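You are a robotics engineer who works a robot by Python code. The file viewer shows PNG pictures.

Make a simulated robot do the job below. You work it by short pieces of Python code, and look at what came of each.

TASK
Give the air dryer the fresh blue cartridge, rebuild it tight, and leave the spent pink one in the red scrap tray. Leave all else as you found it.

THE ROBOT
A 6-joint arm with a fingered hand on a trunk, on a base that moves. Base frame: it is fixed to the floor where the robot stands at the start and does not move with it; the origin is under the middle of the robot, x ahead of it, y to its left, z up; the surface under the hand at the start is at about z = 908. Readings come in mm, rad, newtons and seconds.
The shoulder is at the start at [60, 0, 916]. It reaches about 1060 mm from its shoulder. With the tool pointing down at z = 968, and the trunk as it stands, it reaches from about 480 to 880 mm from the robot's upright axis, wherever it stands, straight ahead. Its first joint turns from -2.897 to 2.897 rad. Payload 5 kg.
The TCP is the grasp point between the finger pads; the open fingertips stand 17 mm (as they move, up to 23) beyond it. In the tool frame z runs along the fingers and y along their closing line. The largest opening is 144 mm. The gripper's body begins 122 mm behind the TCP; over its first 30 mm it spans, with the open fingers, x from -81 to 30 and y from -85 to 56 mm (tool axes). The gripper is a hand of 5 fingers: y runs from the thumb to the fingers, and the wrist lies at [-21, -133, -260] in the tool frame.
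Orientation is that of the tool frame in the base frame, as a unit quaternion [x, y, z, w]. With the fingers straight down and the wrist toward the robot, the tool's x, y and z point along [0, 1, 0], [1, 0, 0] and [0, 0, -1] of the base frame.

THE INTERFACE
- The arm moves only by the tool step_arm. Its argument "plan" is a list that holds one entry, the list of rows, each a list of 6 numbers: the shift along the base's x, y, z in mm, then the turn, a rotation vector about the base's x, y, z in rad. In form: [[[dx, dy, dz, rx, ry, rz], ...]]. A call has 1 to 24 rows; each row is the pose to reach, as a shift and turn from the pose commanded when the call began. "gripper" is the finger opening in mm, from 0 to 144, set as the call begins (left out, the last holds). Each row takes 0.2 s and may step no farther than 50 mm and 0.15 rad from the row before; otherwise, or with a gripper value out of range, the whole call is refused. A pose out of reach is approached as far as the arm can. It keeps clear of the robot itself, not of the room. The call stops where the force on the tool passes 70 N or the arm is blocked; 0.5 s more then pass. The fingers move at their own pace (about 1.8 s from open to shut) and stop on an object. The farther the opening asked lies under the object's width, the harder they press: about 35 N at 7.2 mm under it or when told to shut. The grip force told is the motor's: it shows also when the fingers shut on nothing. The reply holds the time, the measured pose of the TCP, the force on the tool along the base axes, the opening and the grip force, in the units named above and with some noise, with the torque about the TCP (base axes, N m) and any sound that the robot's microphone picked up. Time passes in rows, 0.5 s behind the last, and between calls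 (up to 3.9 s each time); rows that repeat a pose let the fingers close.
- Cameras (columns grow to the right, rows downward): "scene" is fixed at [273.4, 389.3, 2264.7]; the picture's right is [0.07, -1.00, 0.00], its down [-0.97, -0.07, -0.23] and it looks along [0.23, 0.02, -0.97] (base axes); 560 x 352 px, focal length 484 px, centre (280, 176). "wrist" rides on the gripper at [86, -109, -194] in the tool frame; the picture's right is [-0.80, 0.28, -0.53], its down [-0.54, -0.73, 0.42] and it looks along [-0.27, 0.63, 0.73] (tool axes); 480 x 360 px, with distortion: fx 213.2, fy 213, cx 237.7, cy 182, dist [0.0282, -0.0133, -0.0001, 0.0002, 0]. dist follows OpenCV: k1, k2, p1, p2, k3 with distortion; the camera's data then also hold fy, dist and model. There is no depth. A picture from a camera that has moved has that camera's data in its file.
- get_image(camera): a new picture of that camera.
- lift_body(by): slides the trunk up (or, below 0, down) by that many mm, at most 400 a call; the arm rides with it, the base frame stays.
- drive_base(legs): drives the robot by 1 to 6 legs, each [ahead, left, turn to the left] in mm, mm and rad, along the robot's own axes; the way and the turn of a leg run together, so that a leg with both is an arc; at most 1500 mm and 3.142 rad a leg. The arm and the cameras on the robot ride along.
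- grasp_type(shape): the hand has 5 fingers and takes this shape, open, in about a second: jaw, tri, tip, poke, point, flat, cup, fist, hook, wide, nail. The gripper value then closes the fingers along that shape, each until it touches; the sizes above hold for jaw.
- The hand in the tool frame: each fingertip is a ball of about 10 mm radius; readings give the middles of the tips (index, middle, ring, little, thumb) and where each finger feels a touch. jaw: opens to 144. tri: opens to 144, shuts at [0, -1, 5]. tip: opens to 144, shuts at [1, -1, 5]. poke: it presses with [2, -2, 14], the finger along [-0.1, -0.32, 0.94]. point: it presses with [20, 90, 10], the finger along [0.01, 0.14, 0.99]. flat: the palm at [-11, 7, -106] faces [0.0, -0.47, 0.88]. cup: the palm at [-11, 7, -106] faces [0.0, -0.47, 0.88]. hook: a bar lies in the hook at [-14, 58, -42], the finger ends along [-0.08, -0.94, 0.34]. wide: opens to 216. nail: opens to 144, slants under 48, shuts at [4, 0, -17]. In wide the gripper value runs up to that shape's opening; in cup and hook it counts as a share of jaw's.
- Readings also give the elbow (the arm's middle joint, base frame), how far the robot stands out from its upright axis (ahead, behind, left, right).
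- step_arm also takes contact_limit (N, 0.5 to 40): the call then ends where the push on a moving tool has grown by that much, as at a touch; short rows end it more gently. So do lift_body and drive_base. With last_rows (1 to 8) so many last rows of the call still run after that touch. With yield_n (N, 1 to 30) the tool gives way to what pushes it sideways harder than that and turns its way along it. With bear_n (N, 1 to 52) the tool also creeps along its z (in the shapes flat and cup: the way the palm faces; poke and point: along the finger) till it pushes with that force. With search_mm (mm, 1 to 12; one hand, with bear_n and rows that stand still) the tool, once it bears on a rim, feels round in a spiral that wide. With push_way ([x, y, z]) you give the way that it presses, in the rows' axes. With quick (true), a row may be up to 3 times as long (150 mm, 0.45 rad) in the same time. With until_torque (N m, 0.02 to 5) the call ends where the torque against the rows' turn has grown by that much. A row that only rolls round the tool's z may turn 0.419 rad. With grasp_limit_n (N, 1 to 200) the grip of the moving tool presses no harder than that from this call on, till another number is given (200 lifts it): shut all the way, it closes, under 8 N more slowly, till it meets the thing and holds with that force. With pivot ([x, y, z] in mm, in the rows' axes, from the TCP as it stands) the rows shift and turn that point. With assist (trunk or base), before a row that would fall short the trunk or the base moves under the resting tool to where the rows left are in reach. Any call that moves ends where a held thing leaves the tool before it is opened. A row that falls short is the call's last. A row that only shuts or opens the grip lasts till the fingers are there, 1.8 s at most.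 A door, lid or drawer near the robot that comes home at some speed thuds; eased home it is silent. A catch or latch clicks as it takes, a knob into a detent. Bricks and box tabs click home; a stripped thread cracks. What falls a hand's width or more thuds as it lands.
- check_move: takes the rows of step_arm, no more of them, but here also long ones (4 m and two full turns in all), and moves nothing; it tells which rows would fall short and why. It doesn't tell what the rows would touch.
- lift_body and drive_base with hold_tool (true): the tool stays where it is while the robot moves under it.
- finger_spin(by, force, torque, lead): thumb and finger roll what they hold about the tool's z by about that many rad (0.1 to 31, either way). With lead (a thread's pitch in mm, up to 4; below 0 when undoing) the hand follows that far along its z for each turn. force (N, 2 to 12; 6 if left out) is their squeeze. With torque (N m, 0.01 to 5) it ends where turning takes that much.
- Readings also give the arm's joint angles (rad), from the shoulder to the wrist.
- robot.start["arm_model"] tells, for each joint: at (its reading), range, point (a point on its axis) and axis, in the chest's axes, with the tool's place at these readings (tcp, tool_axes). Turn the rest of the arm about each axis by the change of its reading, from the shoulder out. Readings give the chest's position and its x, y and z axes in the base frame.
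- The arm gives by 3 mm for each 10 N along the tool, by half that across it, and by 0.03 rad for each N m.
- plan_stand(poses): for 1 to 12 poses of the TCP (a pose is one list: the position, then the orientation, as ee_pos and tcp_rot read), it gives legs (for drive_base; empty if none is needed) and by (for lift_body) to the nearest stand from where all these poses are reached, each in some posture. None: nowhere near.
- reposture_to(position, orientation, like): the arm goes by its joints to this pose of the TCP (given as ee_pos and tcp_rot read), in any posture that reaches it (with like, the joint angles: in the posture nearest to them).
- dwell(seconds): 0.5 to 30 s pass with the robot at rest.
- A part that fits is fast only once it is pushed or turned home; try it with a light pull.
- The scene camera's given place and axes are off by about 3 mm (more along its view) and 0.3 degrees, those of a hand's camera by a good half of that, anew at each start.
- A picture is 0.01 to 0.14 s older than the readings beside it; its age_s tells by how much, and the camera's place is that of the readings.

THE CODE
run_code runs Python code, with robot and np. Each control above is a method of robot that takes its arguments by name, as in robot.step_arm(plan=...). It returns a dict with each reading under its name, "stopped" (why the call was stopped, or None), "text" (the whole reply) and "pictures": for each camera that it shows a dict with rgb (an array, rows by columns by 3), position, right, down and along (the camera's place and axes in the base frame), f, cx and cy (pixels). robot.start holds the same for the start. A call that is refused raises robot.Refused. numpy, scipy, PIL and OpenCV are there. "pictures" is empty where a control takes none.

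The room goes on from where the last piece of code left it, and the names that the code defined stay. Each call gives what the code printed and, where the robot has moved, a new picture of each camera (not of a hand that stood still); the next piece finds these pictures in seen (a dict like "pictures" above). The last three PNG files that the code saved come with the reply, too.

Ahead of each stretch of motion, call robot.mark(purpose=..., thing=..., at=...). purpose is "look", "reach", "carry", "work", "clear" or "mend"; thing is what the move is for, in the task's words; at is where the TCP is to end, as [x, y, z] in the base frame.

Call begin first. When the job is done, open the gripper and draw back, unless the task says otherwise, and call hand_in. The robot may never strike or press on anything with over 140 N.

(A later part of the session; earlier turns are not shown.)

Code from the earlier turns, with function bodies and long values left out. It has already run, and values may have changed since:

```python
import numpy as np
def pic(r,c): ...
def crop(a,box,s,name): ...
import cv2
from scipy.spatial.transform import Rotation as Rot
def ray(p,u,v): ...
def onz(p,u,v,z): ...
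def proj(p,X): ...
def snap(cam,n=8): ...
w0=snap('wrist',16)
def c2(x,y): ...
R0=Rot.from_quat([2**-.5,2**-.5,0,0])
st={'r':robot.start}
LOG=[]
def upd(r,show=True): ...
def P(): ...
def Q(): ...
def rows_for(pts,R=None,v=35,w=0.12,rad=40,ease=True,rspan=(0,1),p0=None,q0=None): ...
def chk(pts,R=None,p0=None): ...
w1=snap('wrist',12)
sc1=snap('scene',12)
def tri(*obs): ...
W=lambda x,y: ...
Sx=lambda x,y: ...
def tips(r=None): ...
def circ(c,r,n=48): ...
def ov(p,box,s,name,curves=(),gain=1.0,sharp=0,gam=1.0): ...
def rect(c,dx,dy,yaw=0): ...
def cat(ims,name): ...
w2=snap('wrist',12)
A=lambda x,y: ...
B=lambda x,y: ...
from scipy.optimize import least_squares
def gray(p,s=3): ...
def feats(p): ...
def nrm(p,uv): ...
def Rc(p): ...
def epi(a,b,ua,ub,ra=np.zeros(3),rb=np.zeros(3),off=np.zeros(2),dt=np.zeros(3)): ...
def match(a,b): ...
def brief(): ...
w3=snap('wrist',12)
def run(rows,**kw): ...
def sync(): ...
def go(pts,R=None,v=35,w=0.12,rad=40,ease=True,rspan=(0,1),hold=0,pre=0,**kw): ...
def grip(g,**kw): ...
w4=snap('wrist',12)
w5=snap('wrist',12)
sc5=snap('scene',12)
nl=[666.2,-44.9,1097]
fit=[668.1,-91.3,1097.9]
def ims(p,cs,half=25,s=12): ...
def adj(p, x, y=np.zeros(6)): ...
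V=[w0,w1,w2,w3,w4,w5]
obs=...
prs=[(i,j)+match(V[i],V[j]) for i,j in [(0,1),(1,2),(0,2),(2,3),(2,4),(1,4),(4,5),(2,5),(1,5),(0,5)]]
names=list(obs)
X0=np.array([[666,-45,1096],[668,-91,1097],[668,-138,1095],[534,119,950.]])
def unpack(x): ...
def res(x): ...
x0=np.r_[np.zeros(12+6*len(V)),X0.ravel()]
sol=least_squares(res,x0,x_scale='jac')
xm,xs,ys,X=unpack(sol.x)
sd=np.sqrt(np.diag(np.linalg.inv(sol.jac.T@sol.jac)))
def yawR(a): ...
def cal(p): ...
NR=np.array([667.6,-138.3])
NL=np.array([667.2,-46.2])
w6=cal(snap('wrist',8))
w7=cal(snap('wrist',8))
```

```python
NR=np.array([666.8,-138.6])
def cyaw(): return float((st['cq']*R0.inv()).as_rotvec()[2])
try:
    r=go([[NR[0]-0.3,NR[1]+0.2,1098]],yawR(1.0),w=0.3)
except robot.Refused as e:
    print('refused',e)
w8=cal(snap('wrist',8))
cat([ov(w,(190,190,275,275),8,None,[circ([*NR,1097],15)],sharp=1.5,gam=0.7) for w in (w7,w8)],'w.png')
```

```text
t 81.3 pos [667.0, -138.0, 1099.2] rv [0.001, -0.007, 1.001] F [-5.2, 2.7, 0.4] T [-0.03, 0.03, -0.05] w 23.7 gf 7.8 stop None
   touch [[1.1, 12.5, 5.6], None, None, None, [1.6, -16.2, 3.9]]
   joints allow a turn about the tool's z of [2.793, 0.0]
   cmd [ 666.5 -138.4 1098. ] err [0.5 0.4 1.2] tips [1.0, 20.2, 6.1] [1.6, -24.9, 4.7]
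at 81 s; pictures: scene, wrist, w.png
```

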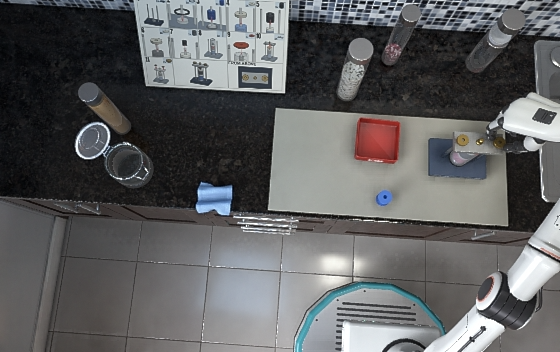

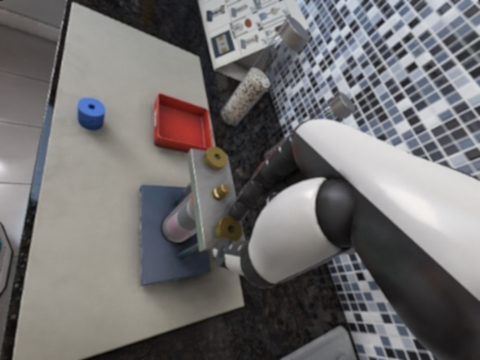

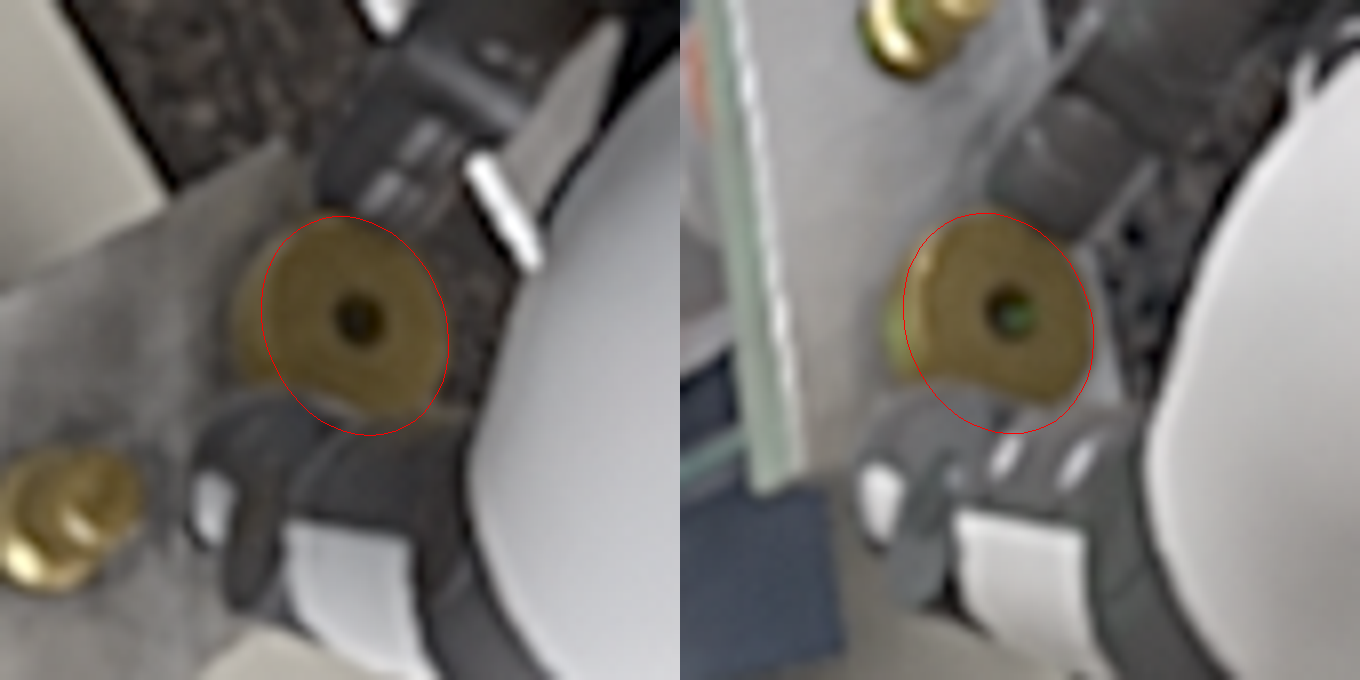

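```python
NR=np.array([665.3,-138.9])
def tcp_at(N,a,z): return np.array([N[0]-0.5+1.3*np.cos(a),N[1]+1.3*np.sin(a),z])
def arc(N,a1,z1,step=0.3,pre=0,hold=0,**kw):
    a0=cyaw(); z0=st['cp'][2]; d0=st['cp']-tcp_at(N,a0,z0)
    n=int(np.ceil(1.25*abs(a1-a0)/step)); t=np.arange(1,n+1)/n; u=0.5*t+0.5*(3*t*t-2*t**3)
    rows=[[float(x) for x in np.r_[tcp_at(N,a0+(a1-a0)*s,z0+(z1-z0)*s)+d0*(1-s)-st['cp'],(yawR(a0+(a1-a0)*s)*st['cq'].inv()).as_rotvec()]] for s in u]
    return run([[0.]*6]*pre+rows+[rows[-1]]*hold,**kw)
def hole(p,c,half=7):
    # centroid of the dark bore of a nut near the projected point c
    u,v=proj(p,c)[0]; g=p['rgb'][...,0]; 
    for it in range(3):
        x0,y0=int(round(u))-half,int(round(v))-half; a=g[y0:y0+2*half,x0:x0+2*half]
        yy,xx=np.mgrid[y0:y0+2*half,x0:x0+2*half]+0.5
        m=(xx-u)**2+(yy-v)**2<half**2; ring=m&((xx-u)**2+(yy-v)**2>(half-1.5)**2)
        wv=np.clip(np.median(a[ring])*0.85-a,0,None)*m; u,v=(wv*xx).sum()/wv.sum(),(wv*yy).sum()/wv.sum()
    return u,v
def onaxis(p,uv,N):
    o,d=ray(p,*uv); t=((np.array(N)-o[:2])@d[:2])/(d[:2]@d[:2]); X=o+t*d; return X[2],X[:2]-N
H=[]
def rise(p,N,z):
    uv=hole(p,[*N,z]); zz,e=onaxis(p,uv,N); return round(float(zz),2),e
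print(rise(w7,NR,1097),rise(w8,NR,1097))
z=1098
for i in range(3):
    arc(NR,-1.0,z,step=0.36,pre=1,gripper=40)
    a=cal(snap('wrist',4)); print('   RISE',rise(a,NR,1098))
    grip(0)
    arc(NR,0.95,z+0.6)
    b=cal(snap('wrist',4)); print('   RISE',rise(b,NR,1098)); H.append((a,b)); z+=0.4
cat([ov(w,(190,190,275,275),6,None,[circ([*NR,1097],15)],sharp=1.5,gam=0.7) for w in (w8,H[0][1],H[2][1])],'w.png')
```

```text
(1096.63, array([ 1.7, -0.2])) (1101.64, array([-0.1,  0.3]))
t 85.4 pos [667.4, -138.6, 1098.4] rv [-0.004, -0.004, -0.997] F [-0.3, 0.4, 1.3] T [0.05, 0.03, 0.0] w 38.0 gf 0.0 stop None
   touch [None, None, None, None, [6.8, -35.7, 17.8]]
   joints allow a turn about the tool's z of [0.698, -2.094]
   cmd [ 665.5 -140.  1098. ] err [1.9 1.4 0.4] tips [-0.2, 30.6, 6.4] [-0.3, -32.2, 5.7]
   RISE (1097.82, array([ 0.5, -0.1]))
t 86.9 pos [669.3, -139.6, 1097.7] rv [-0.003, 0.0, -0.999] F [0.8, -0.9, 2.1] T [0.09, 0.06, -0.02] w 24.4 gf 7.8 stop None
   mean force [-0.26, 0.23, 2.32]
   touch [[1.1, 13.4, 6.7], None, None, None, [1.5, -20.5, 8.3]]
   joints allow a turn about the tool's z of [0.698, -2.094]
   cmd [ 665.5 -140.  1098. ] err [ 3.8  0.4 -0.3] tips [0.3, 21.2, 6.3] [-0.3, -25.0, 4.3]
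t 88.9 pos [671.0, -151.7, 1100.8] rv [-0.034, -0.011, 0.338] F [6.2, -10.7, -0.8] T [-0.11, -0.07, -0.11] w 19.2 gf 8.2 stop stopped in row 8: the held thing left the tool; the commanded pose is now the measured one
   touch [[5.2, 11.9, 4.1], None, None, None, [7.6, -6.1, 3.5]]
   joints allow a turn about the tool's z of [2.094, -0.698]
   stopped in row 8 the held thing left the tool; the commanded pose is now the measured one
   cmd [ 671.  -151.7 1100.8] err [0. 0. 0.] tips [1.2, 14.9, 3.5] [1.2, -12.8, 2.3]
   RISE (1104.67, array([1.4, 5.3]))
Traceback (most recent call last):
  File "code17", line 26, in <module>
    arc(NR,-1.0,z,step=0.36,pre=1,gripper=40)
    ~~~^^^^^^^^^^^^^^^^^^^^^^^^^^^^^^^^^^^^^^
  File "code17", line 8, in arc
    return run([[0.]*6]*pre+rows+[rows[-1]]*hold,**kw)
  File "code11", line 8, in run
    r=upd(robot.step_arm(plan=[rel],**kw)); base=np.array(ch[-1])
          ~~~~~~~~~~~~~~^^^^^^^^^^^^^^^^^
Refused: row 3 steps farther than a row can; nothing moved
at 89 s; pictures: scene, wrist
```

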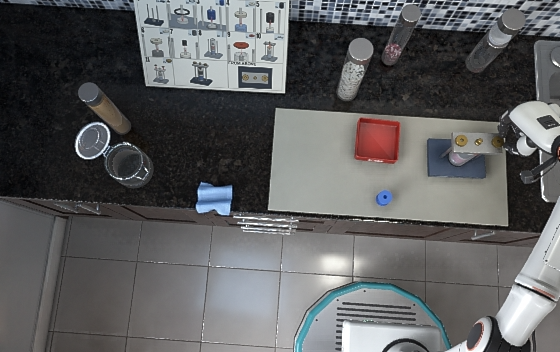

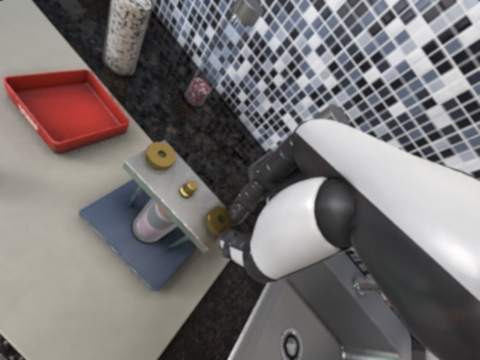

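```python
sc6=snap('scene',12); w9=cal(snap('wrist',8))
cat([ov(sc1,(420,120,520,190),8,None),ov(sc6,(420,120,520,190),8,None)],'d.png')
def shift(a,b,box):
    x0,y0,x1,y1=box; A=a['rgb'][y0:y1,x0:x1].astype(np.float32).mean(2); B=b['rgb'][y0:y1,x0:x1].astype(np.float32).mean(2)
    M=np.eye(2,3,dtype=np.float32)
    try: cc,M=cv2.findTransformECC(A,B,M,cv2.MOTION_TRANSLATION,(3,100,1e-5),None,1)
    except Exception as e: return None
    return M[:,2].round(2).tolist()
for n,b in [('base FL',(423,133,440,146)),('base NL',(423,168,440,182)),('base NR',(478,170,492,184)),('nutL',(455,132,472,148)),('tray',(350,112,370,130))]: print(n,shift(sc1,sc6,b),shift(sc1,sc5,b))
T=tips()
ov(w9,(100,120,280,300),7,'w.png',[circ([*NR,1097],15),circ([*NL,1097],15),[T[0]],[T[4]]],sharp=1.5,gam=0.7)
for l in LOG[-8:]: print(l['t'],l['joint angles'],l['chest position'],l['robot x, y, heading'])
```

```text
base FL [-1.2999999523162842, 0.3499999940395355] [0.009999999776482582, 0.019999999552965164]
base NL [-0.75, 0.17000000178813934] [0.019999999552965164, 0.009999999776482582]
base NR [0.6499999761581421, -1.5199999809265137] [1.0, -0.5299999713897705]
nutL [-1.7599999904632568, 0.30000001192092896] [-0.019999999552965164, 0.0]
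tray [0.009999999776482582, -0.0] [-0.0, -0.0]
8.0 [0.326, 0.175, 0.0, 1.246, -0.152, 1.311, -0.73] [-1.0, 0.1, 915.5] [-0.2, 0.7, 0.001]
74.0 [0.44, 0.422, 0.0, 0.901, 0.003, 1.838, -1.646] [-0.8, -0.1, 915.5] [-0.2, 0.7, 0.001]
77.7 [0.07, 0.232, 0.0, 1.169, -1.0, 1.604, 0.471] [-0.9, 0.3, 915.5] [-0.2, 0.7, 0.001]
79.0 [0.072, 0.234, 0.0, 1.169, -0.998, 1.604, 0.468] [-0.8, 0.2, 915.4] [-0.2, 0.7, 0.001]
81.3 [0.445, 0.63, 0.0, 0.583, -0.127, 2.222, -2.046] [-1.1, 0.1, 915.5] [-0.3, 0.7, 0.001]
85.4 [0.073, 0.229, 0.0, 1.175, -0.998, 1.599, 0.468] [-0.9, 0.3, 915.5] [-0.2, 0.7, 0.001]
86.9 [0.075, 0.232, 0.0, 1.173, -0.995, 1.604, 0.463] [-1.0, 0.2, 915.4] [-0.2, 0.7, 0.001]
88.9 [0.403, 0.271, 0.0, 1.112, -0.014, 1.492, -1.213] [-1.0, -0.3, 915.2] [-0.3, 0.9, 0.001]
at 89 s; pictures: d.png, w.png
```

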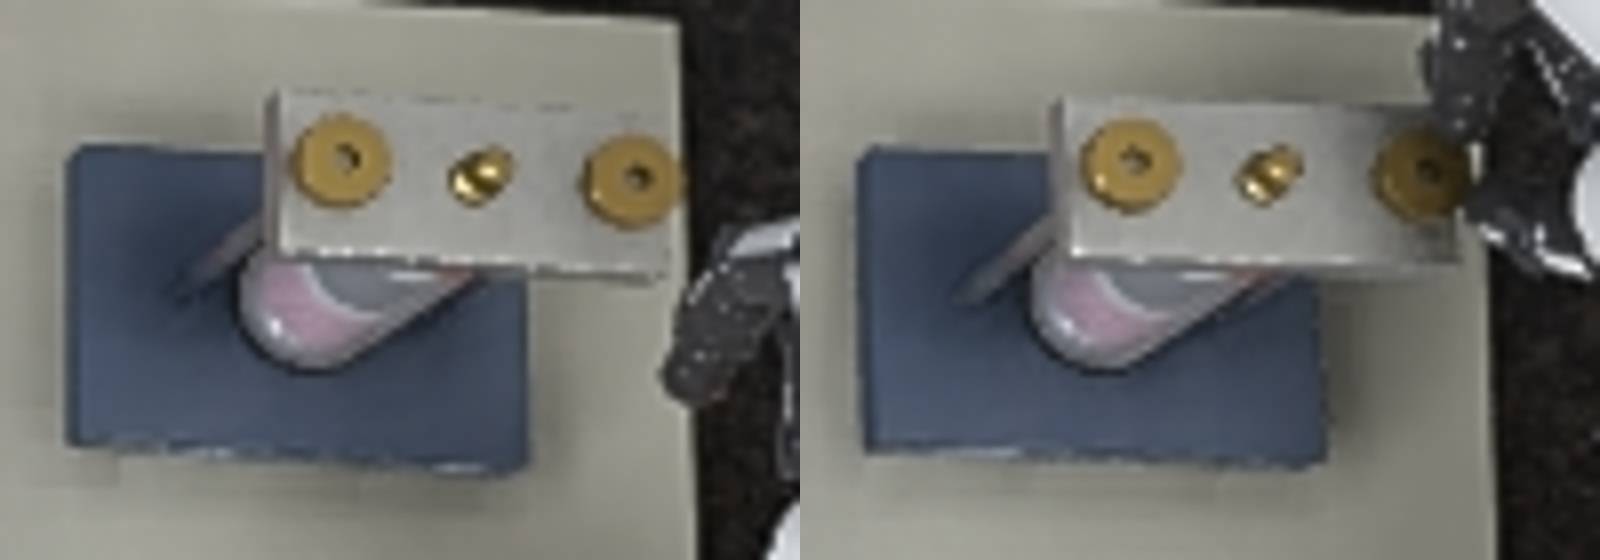

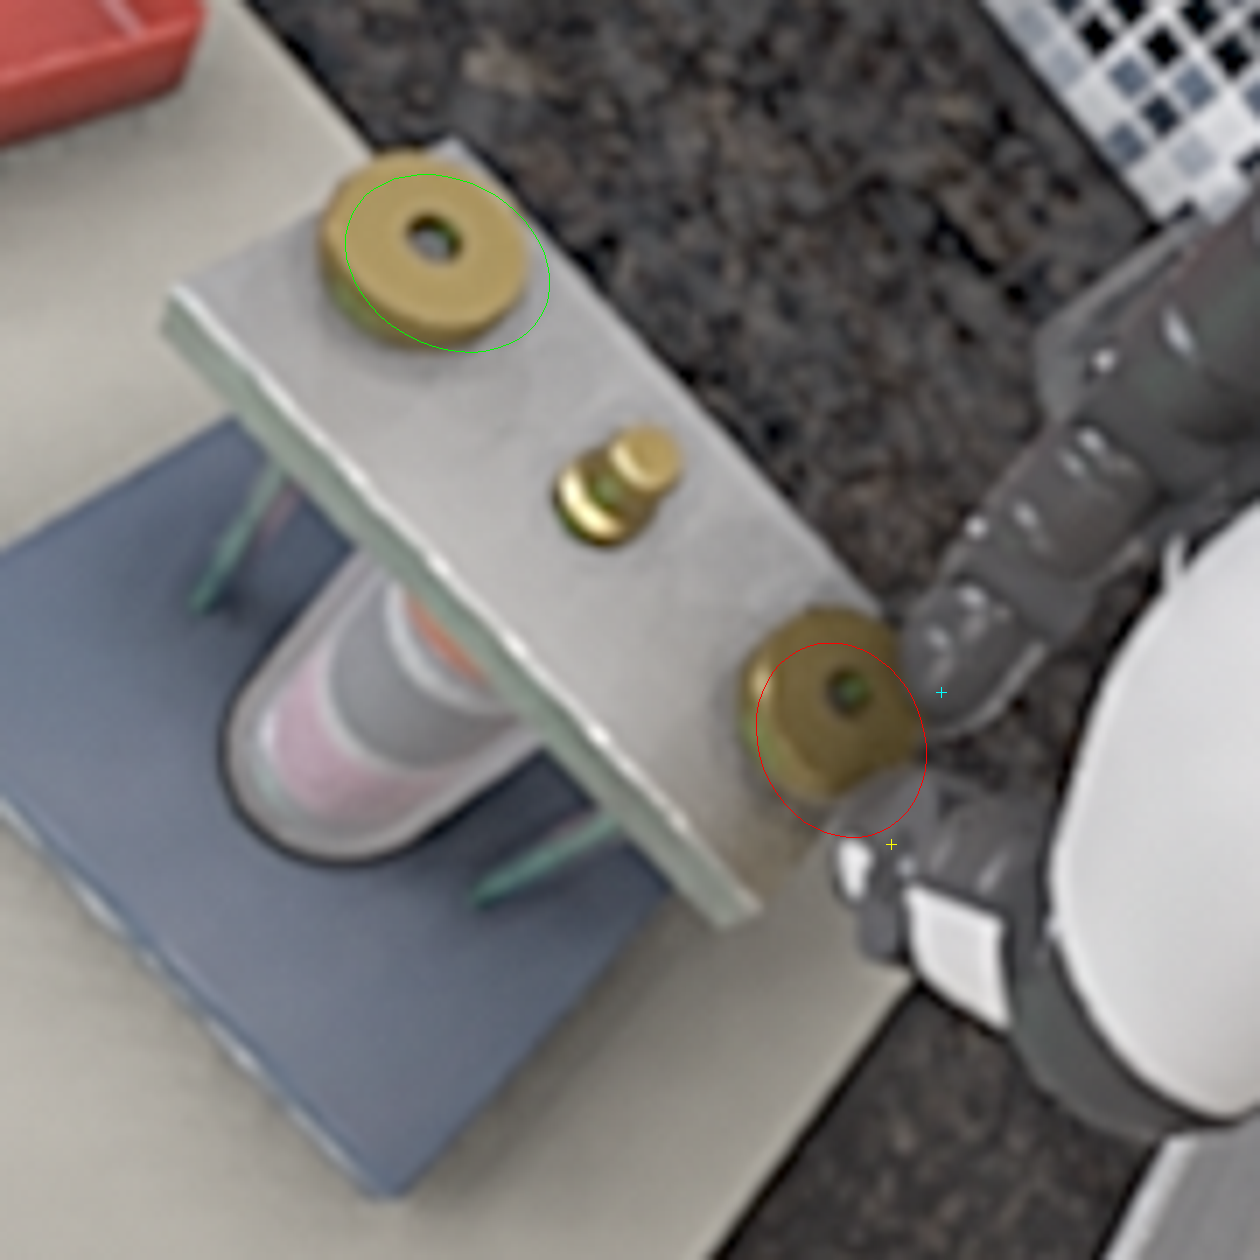

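```python
robot.mark(purpose='mend',thing='regain the right brass nut after the slip',at=[668,-136,1100])
grip(44)
w10=cal(snap('wrist',8)); sc7=snap('scene',12)
for n,b in [('base FL',(423,133,440,146)),('base NL',(423,168,440,182)),('nutL',(455,132,472,148))]: print(n,shift(sc1,sc7,b))
ov(w10,(130,130,270,270),9,'w.png',sharp=1.5,gam=0.7)
```

```text
t 92.5 pos [671.6, -152.5, 1101.5] rv [-0.036, -0.007, 0.348] F [0.2, -0.2, -0.2] T [0.01, -0.02, -0.01] w 43.5 gf 0.1 stop None
   mean force [0.42, -0.55, 0.2]
   joints allow a turn about the tool's z of [2.094, -0.698]
   cmd [ 671.  -151.7 1100.8] err [ 0.6 -0.8  0.7] tips [-0.4, 32.2, 5.7] [-0.1, -32.4, 3.8]
base FL [-1.309999942779541, 0.3400000035762787]
base NL [-0.7799999713897705, 0.18000000715255737]
nutL [-1.2699999809265137, 0.41999998688697815]
at 93 s; pictures: scene, wrist, w.png
```

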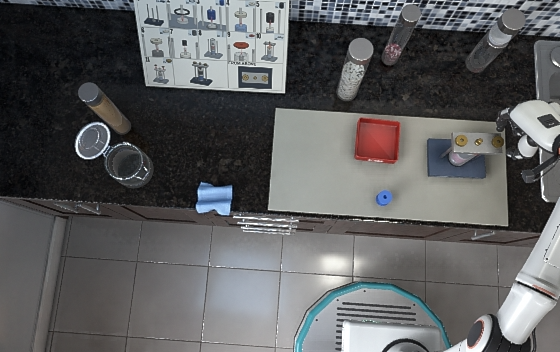

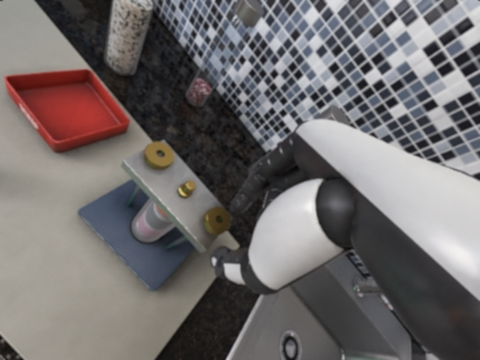

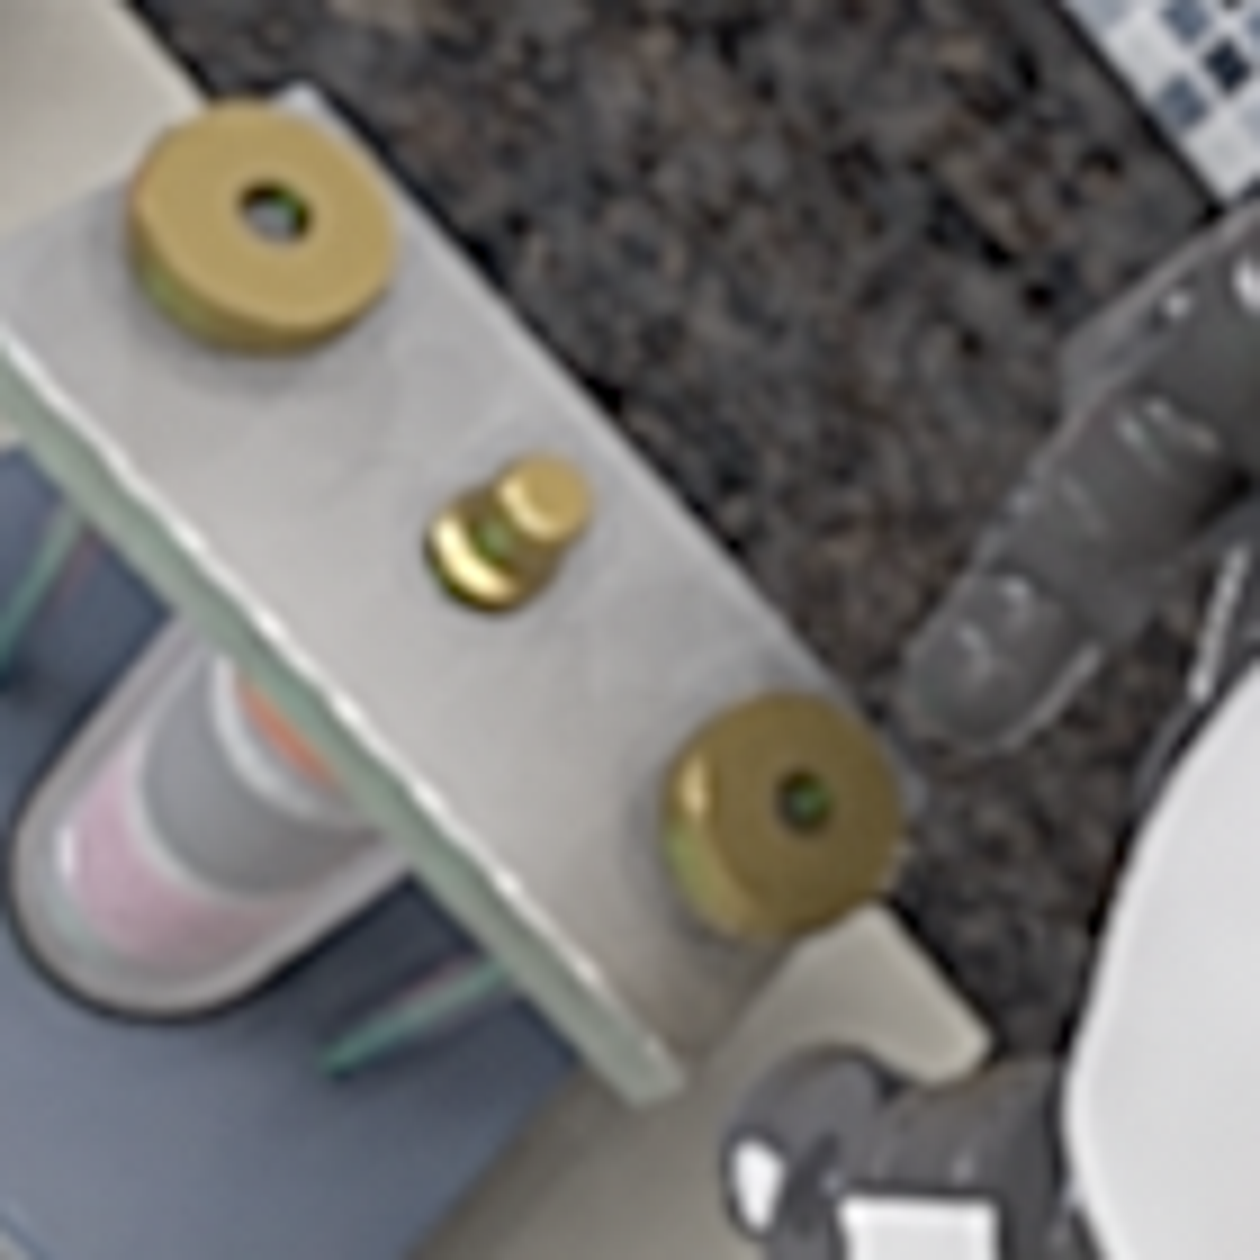

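```python
def hole(p,c,half=7,uv=None):
    u,v=proj(p,c)[0] if uv is None else uv; g=p['rgb'][...,0]-p['rgb'][...,2]
    for it in range(5):
        x0,y0=int(round(u))-half,int(round(v))-half; a=g[y0:y0+2*half,x0:x0+2*half]
        yy,xx=np.mgrid[y0:y0+2*half,x0:x0+2*half]+0.5
        d2=(xx-u)**2+(yy-v)**2; m=d2<half**2; ring=m&(d2>(half-1.5)**2); ref=np.median(a[ring])
        wv=np.clip((ref*0.85-a)/(ref*0.35),0,1)*m; u,v=(wv*xx).sum()/wv.sum(),(wv*yy).sum()/wv.sum()
    return u,v
def fit3(p,a,f,b):
    def mod(x):
        R=Rot.from_rotvec([0,0,x[2]]); return R.apply([[0,46,1097],[0,0,1100.8],[0,-46,1097+x[3]]])+[x[0],x[1],0]
    s=least_squares(lambda x:(proj(p,mod(x))-[a,f,b]).ravel(),[667,-92,0,0]); return s.x.round(3).tolist(),s.fun.round(1),mod(s.x)
for p,f,a,b in [(cal(w2),(140+424/9,130+763/9),None,None),(cal(w4),(179+231/12,184+262/12),None,None),(cal(w5),(196+232/12,169+250/12),None,None),(w10,(130+543/9,130+497/9),(130+276/9,130+213/9),(130+803/9,130+801/9))]:
    a=hole(p,[667.2,-46.2,1097],uv=a); b=hole(p,[667.6,-138.3,1097],uv=b); print(np.round([a,b],2).tolist()); o=fit3(p,a,f,b); print(o[0],o[1],o[2][[0,2]].tolist())
cat([ov(w7,(130,225,240,310),6,None,sharp=1.5,gam=0.7),ov(w8,(190,140,260,250),6,None,sharp=1.5,gam=0.7)],'w.png')
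```

```text
[[147.39, 194.07], [220.32, 236.34]]
[668.187, -92.16, -0.001, -0.161] [ 0.  -0.1  0.   0.3 -0.1 -0.2] [[668.2280377338956, -46.15962231626135, 1097.0], [668.1463075389421, -138.1595860128587, 1096.8392657529316]]
[[156.29, 182.88], [232.88, 229.48]]
[666.555, -91.828, 0.0, -0.901] [-0.2 -0.2  0.2  0.2 -0.  -0. ] [[666.5428293374998, -45.827999497539594, 1097.0], [666.5670029899375, -137.82799632164023, 1096.0991940440197]]
[[197.65, 157.46], [231.77, 228.76]]
[666.524, -92.81, 0.001, 0.422] [-0.1 -0.4  0.1  0.4 -0.  -0.1] [[666.4605062123136, -46.810446113524435, 1097.0], [666.5874621983249, -138.81035851662193, 1097.4218807292177]]
[[160.46, 153.93], [219.27, 219.54]]
[667.248, -88.401, 0.009, 4.073] [-0.2 -0.6  0.4  0.8 -0.1 -0.2] [[666.8363330582514, -42.40237743724752, 1097.0], [667.6587720193455, -134.39870124507843, 1101.0728591983504]]
at 93 s; pictures: w.png
```

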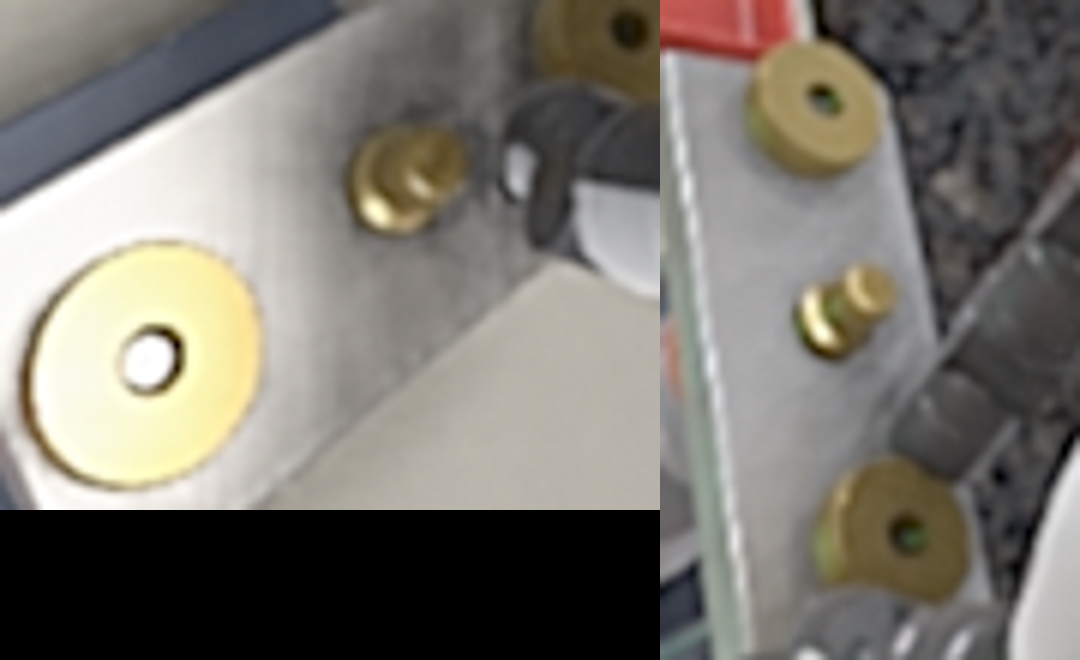

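```python
from scipy.ndimage import map_coordinates
def edges(p,pts,tan,rng=2.5,thr=4):
    uv=proj(p,pts); t=proj(p,pts+tan*0.5)-uv; t/=np.linalg.norm(t,axis=1)[:,None]; n=np.c_[-t[:,1],t[:,0]]
    s=np.arange(-rng-0.5,rng+0.51,0.25); q=uv[:,None,:]+s[None,:,None]*n[:,None,:]-0.5
    if 'sp' not in p: p['sp']=[cv2.GaussianBlur(p['rgb'][...,c],(0,0),0.5) for c in range(3)]
    I=np.stack([map_coordinates(a,[q[...,1],q[...,0]],order=3,mode='nearest') for a in p['sp']],-1)
    g=np.linalg.norm(I[:,2:]-I[:,:-2],axis=-1)*2; ss=s[1:-1]
    k=np.argmax(g[:,1:-1]*np.exp(-0.5*(ss[1:-1]/(1.2*rng))**2),1)+1; i=np.arange(len(k))
    a,b,c=g[i,k-1],g[i,k],g[i,k+1]; ok=(b>=a*0.97)&(b>=c*0.97)&(b>thr)
    d=ss[k]+0.25*np.clip(0.5*(a-c)/np.minimum(a-2*b+c,-1e-6),-1,1)
    H_,W_=p['rgb'].shape[:2]; ok&=(uv[:,0]>3)&(uv[:,0]<W_-3)&(uv[:,1]>3)&(uv[:,1]<H_-3)
    return uv+n*d[:,None],n,ok
def efit(model,x0,views,prior,rngs=(3,2,1.5,1.5),masks=None,show=True):
    # model(x,i) -> list of curves (3D polylines) seen in view i
    x=np.array(x0,float)
    def pts(x,i):
        cs=model(x,i); return np.vstack([(c[1:]+c[:-1])/2 for c in cs]),np.vstack([np.diff(c,axis=0)/np.linalg.norm(np.diff(c,axis=0),axis=1)[:,None] for c in cs])
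    for rng in rngs:
        E=[edges(p,*pts(x,i),rng if 'dist' in p else min(rng,1.5)) for i,p in enumerate(views)]
        if masks:
            for i,(e,n,ok) in enumerate(E):
                if masks[i] is not None: ok&=masks[i](e)
        f=lambda y:np.r_[np.concatenate([np.sum((proj(p,pts(y,i)[0])-e)*n,1)[ok] for i,(p,(e,n,ok)) in enumerate(zip(views,E))])/0.3,(y-x0)/np.array(prior)]
        s=least_squares(f,x,loss='cauchy',x_scale=np.minimum(prior,1)); x=s.x
    if show: print('fit',[round(float(a),3) for a in x],'n',[int(e[2].sum()) for e in E],'med px',round(float(np.median(np.abs(s.fun))*0.3),2))
    return x
def seg(a,b,n=20): return np.linspace(a,b,n)
def arcp(c,r,a0,a1,n=30):
    a=np.linspace(a0,a1,n); return np.array(c,float)+r*np.stack([np.cos(a),np.sin(a),0*a],1)
def place(cs,x,y,yaw):
    R=Rot.from_rotvec([0,0,yaw]); return [R.apply(c)+[x,y,0] for c in cs]
def baseC(hx,hy,zt,zb=908):
    return [seg([hx,hy-6,zt],[hx,45,zt]),seg([hx-6,hy,zb],[-hx+6,hy,zb]),seg([-hx,hy-6,zb],[-hx,-hy+6,zb],30),seg([-hx+6,-hy,zt],[-10,-hy,zt])]
def facing(p,c,r,half=1.2,n=20,back=False):
    a=np.arctan2(*(p['position']-c)[[1,0]])+(np.pi if back else 0); return arcp(c,r,a-half,a+half,n)
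vw=[cal(w1),cal(w2),cal(w4),cal(sc1)]
def m0(x,i):
    cx,cy,yaw,hx,hy,zt,zn,rn,sp=x; p=vw[i]
    cs=place(baseC(hx,hy,zt),cx,cy,yaw)
    for s in((1,-1) if i!=0 else (1,)):
        c=Rot.from_rotvec([0,0,yaw]).apply([0,s*sp,zn])+[cx,cy,0]; cs+=[facing(p,c,rn,1.5,30,True)]
        if i<3: cs+=[circ(c,3.3,16)]
    return cs
x=efit(m0,[667.4,-92.2,0,55,80,922,1097,15,46],vw,[5,5,.1,5,5,5,5,2,2])
cat([ov(vw[1],(70,160,250,310),5,None,m0(x,1),sharp=1),ov(vw[3],(420,120,520,190),8,None,m0(x,3))],'w.png')
```

```text
fit [668.633, -92.243, -0.004, 53.653, 81.037, 930.7, 1095.639, 14.689, 46.219] n [112, 130, 115, 132] med px 0.31
at 93 s; pictures: w.png
```

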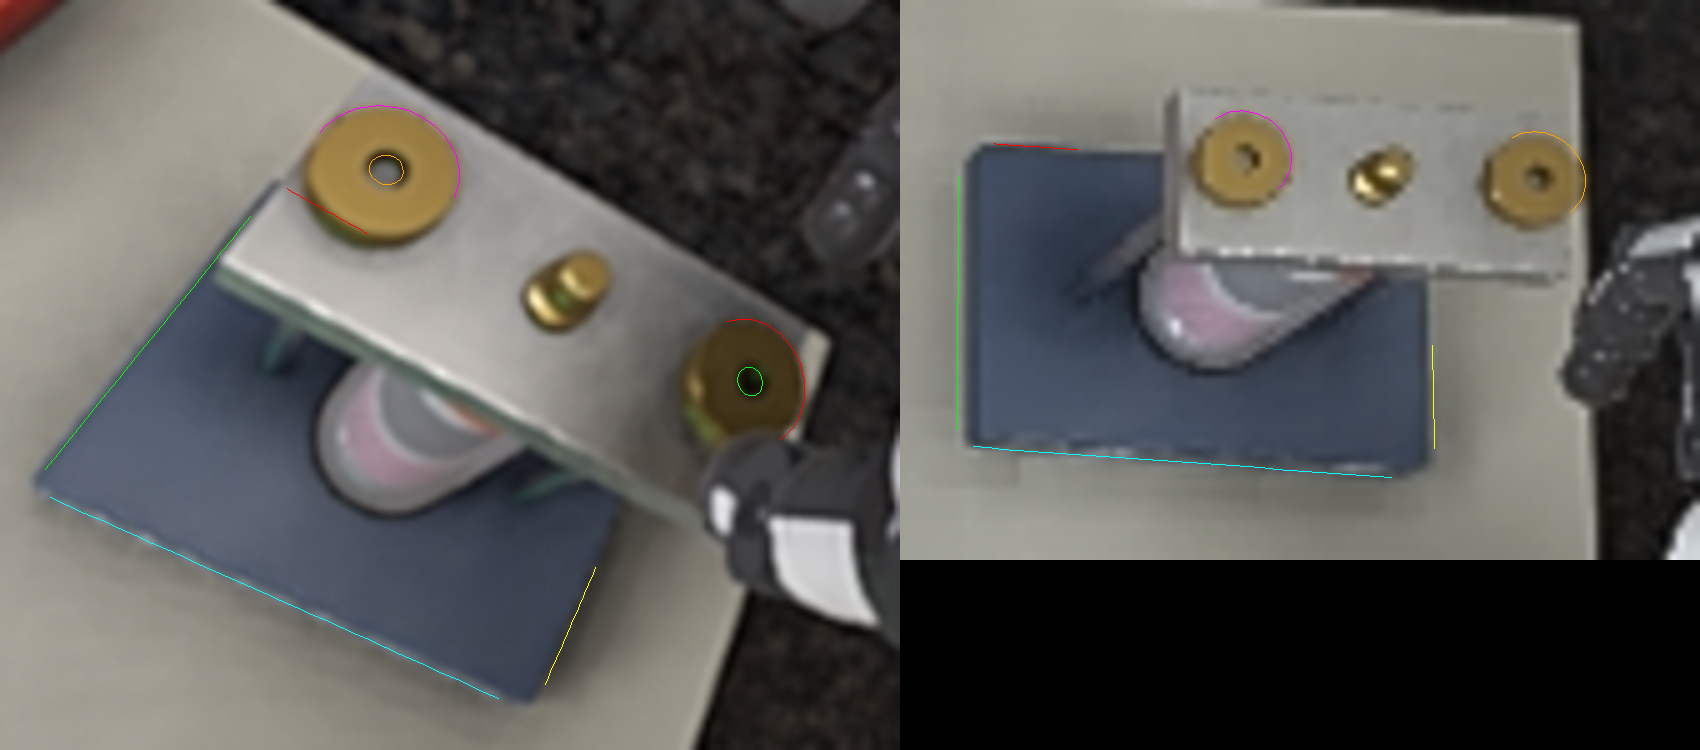

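```python
def topfit(p,x0,pl=(27,1081,1069),both=True,show=True,hide=None):
    def m(x,i):
        cx,cy,yaw,dR,dL,px=x; hx,zt,zb=pl
        cs=place([seg([hx+px,25,zt],[hx+px,-25,zt],25),seg([-hx+px,55,zb],[-hx+px,-40,zb],40)],cx,cy,yaw)
        for s,d in((1,dL),(-1,dR)):
            c=Rot.from_rotvec([0,0,yaw]).apply([0,s*46,1096.5+d])+[cx,cy,0]; cs+=[facing(p,c,14.5,1.3,24,True),circ(c,3.3,20)]
        return cs
    x=efit(m,x0,[p],[5,5,.1,8,0.01,3],show=show); return x,m(x,0)
out=[]
for p,x0 in [(cal(w2),[668,-92.2,0,0,0,0]),(cal(w4),[666.6,-92,0,0,0,0]),(cal(w5),[666.5,-92.8,0,1,0,0]),(w8,[666,-92.5,0,2,0,0]),(w10,[667.3,-88.6,0.02,3,0,0])]:
    x,cs=topfit(p,x0); out.append(ov(p,(125,135,255,275),5,None,cs,sharp=1,gam=.8))
cat(out[:3],'a.png'); cat(out[3:],'b.png')
for s in (sc1,sc5,sc7):
    p=cal(s); a=hole(p,[667,-46,1097] if s is not sc7 else [666,-43,1097],half=4); b=hole(p,[667,-138,1097] if s is not sc7 else [668,-135,1099],half=4); print(np.round([a,b,np.subtract(b,a)],2).tolist())
print(proj(cal(sc1),[[667,-138,1097],[667,-138,1107]]))
```

```text
fit [668.666, -92.457, -0.001, -0.551, -0.0, -0.66] n [108] med px 0.19
fit [666.558, -92.139, -0.003, 0.274, 0.0, 0.006] n [125] med px 0.18
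fit [667.701, -92.882, -0.005, -0.804, 0.0, -0.348] n [129] med px 0.21
fit [669.389, -91.388, 0.004, -2.534, 0.0, -1.441] n [123] med px 0.23
fit [668.092, -89.002, 0.037, 3.023, 0.0, -0.353] n [108] med px 0.3
[[463.22, 139.85], [499.62, 142.37], [36.41, 2.52]]
[[463.24, 139.79], [499.68, 142.29], [36.44, 2.5]]
[[461.87, 140.22], [499.29, 141.41], [37.42, 1.18]]
[[499.9 142.4]
 [501.7 141.3]]
at 93 s; pictures: a.png, b.png
```

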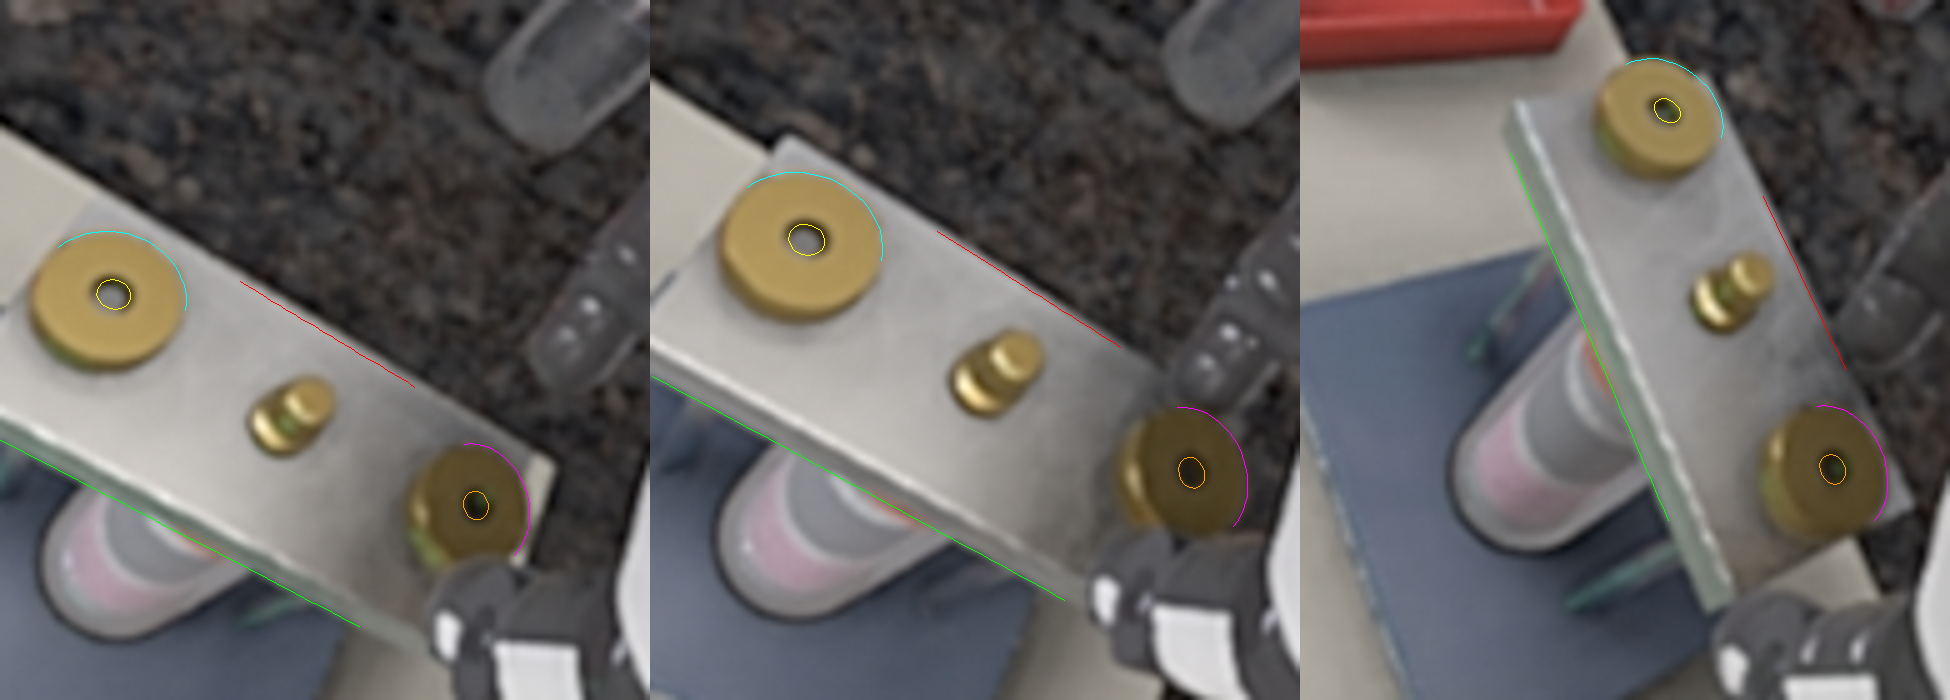

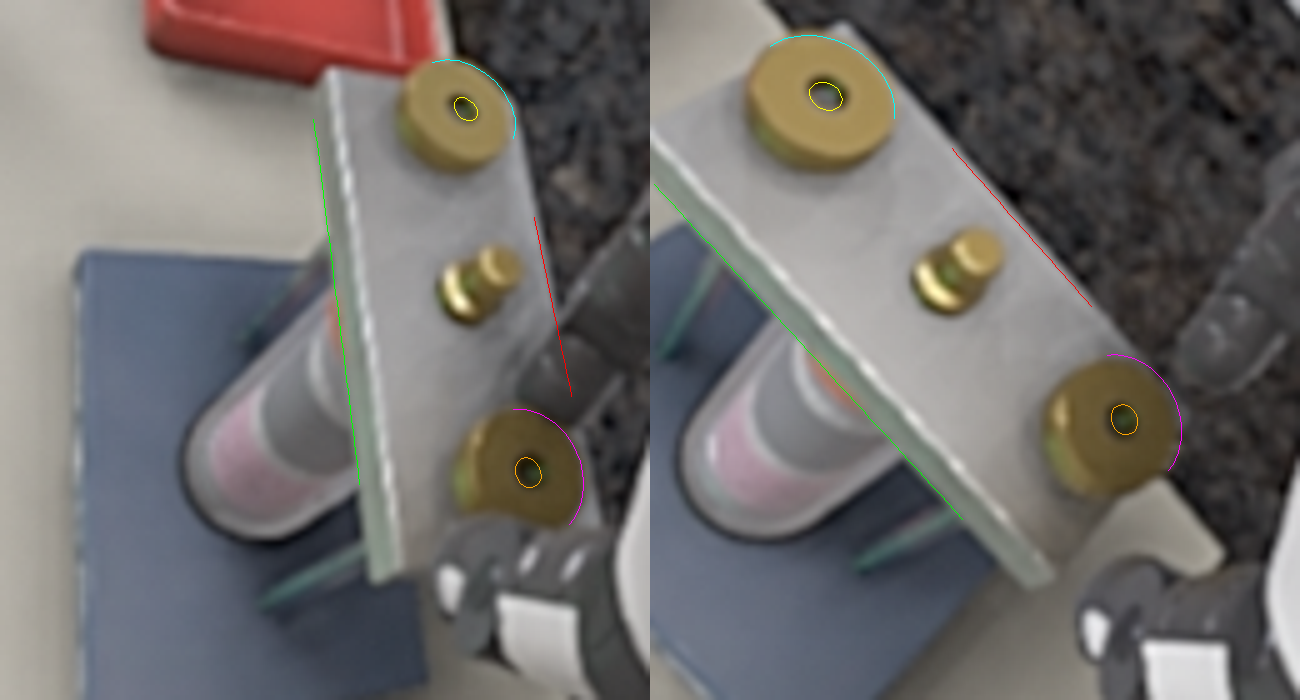

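```python
AM=robot.start['arm_model']; q_at=np.array(AM['at']); JI=[0,1,3,4,5,6]
def fk(q,chest=np.array([0,0,914.5])):
    p=np.array(AM['tcp'],float); R=Rot.from_matrix(np.array(AM['tool_axes']).T)
    for j in JI[::-1]:
        ax=np.array(AM['axis'][j]); r=Rot.from_rotvec(ax/np.linalg.norm(ax)*(q[j]-q_at[j])); c=np.array(AM['point'][j]); p=c+r.apply(p-c); R=r*R
    return p+chest,R
def ik(p,R,q0,chest=np.array([0,0,914.5])):
    def f(x):
        q=np.zeros(7); q[JI]=x; a,b=fk(q,chest); return np.r_[a-p,200*(b*R.inv()).as_rotvec()]
    s=least_squares(f,np.array(q0)[JI]); q=np.zeros(7); q[JI]=s.x; return q,np.sqrt(2*s.cost)
l=LOG[-2]; q=np.array(l['joint angles']); print(fk(q)[0],l['ee_pos'])
off=fk(q)[0]-l['ee_pos']
with np.printoptions(precision=3):
    print('meas',q)
    for a in (0.2,0.3,0.4,0.5): print(a,ik(np.array([666,-138.5,1098.5])+off,yawR(a),q)[0])
    for ch in ([0,0,914.5],[0,0,1114.5],[100,0,1114.5]):
        qq=np.array(LOG[-3]['joint angles']); print(ch)
        for a in (-1,-.5,0,.5,1):
            qq,e=ik(np.array([668,-135,1100.]),yawR(a),qq,np.array(ch)); print(' ',a,qq,round(e,1))
```

```text
[ 668.2 -152.  1100. ] [671.0, -151.7, 1100.8]
meas [ 0.403  0.271  0.     1.112 -0.014  1.492 -1.213]
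0.2 [ 0.37   0.215  0.     1.191 -0.047  1.412 -1.014]
0.3 [ 0.389  0.247  0.     1.15  -0.013  1.479 -1.15 ]
0.4 [ 0.405  0.283  0.     1.102  0.008  1.555 -1.282]
0.5 [ 0.418  0.323  0.     1.047  0.017  1.639 -1.41 ]
[0, 0, 914.5]
  -1 [ 0.065  0.242  0.     1.15  -1.005  1.625  0.458] 0.0
  -0.5 [ 0.183  0.145  0.     1.273 -0.578  1.31  -0.016] 0.0
  0 [ 0.316  0.178  0.     1.232 -0.161  1.319 -0.719] 0.0
  0.5 [ 0.408  0.336  0.     1.023  0.01   1.645 -1.398] 0.0
  1 [ 0.435  0.644  0.     0.554 -0.146  2.241 -2.04 ] 0.0
[0, 0, 1114.5]
  -1 [ 0.065  0.227  0.     1.661 -0.941  1.103  0.941] 0.0
  -0.5 [ 0.183  0.144  0.     1.765 -0.513  0.74   0.326] 0.0
  0 [ 0.317  0.173  0.     1.729  0.123  0.747 -0.707] 0.0
  0.5 [ 0.408  0.302  0.     1.562  0.324  1.108 -1.496] 0.0
  1 [ 0.436  0.494  0.     1.288  0.196  1.576 -2.058] 0.0
[100, 0, 1114.5]
  -1 [ 0.08  -0.046  0.     1.982 -0.942  1.047  0.98 ] 0.0
  -0.5 [ 0.23  -0.126  0.     2.063 -0.47   0.692  0.282] 0.0
  0 [ 0.393 -0.085  0.     2.022  0.207  0.738 -0.838] 0.0
  0.5 [ 0.495  0.054  0.     1.871  0.37   1.109 -1.623] 0.0
  1 [ 0.516  0.234  0.     1.651  0.226  1.534 -2.171] 0.0
at 93 s; pictures: none, as the robot has not moved
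```

```python
NR=np.array([668.3,-135.3])
def tcp_at(N,a,z): return np.array([N[0]+1.2*np.cos(a),N[1]+1.2*np.sin(a),z])
go([tcp_at(NR,0.2,1101),tcp_at(NR,-0.9,1101)],yawR(-0.9),w=0.145,v=6,rad=1)
a=cal(snap('wrist',4))
grip(0,grasp_limit_n=6)
b=cal(snap('wrist',4))
cat([ov(w,(190,190,275,275),8,None,[circ([*NR,1100],14.5)],sharp=1.5,gam=0.7) for w in (a,b)],'w.png')
```

```text
t 95.4 pos [667.4, -131.1, 1103.8] rv [0.001, -0.001, -0.892] F [-0.5, 0.0, -0.1] T [0.03, 0.0, -0.01] w 43.5 gf 0.0 stop None
   joints allow a turn about the tool's z of [0.873, -1.92]
   cmd [ 669.  -136.2 1101. ] err [-1.6  5.1  2.8] tips [-0.4, 32.2, 5.7] [-0.1, -32.4, 3.8]
t 97.3 pos [667.8, -131.2, 1103.5] rv [0.001, -0.001, -0.887] F [0.0, -0.8, 0.6] T [0.02, 0.03, -0.03] w 28.7 gf 5.8 stop None
   mean force [0.48, -0.3, -0.13]
   touch [[-1.1, 18.3, 6.6], None, None, None, [0.6, -11.0, 6.3]]
   joints allow a turn about the tool's z of [0.873, -1.92]
   cmd [ 669.  -136.2 1101. ] err [-1.2  5.   2.5] tips [0.8, 25.6, 5.3] [0.1, -19.7, 3.8]
at 97 s; pictures: scene, wrist, w.png
```

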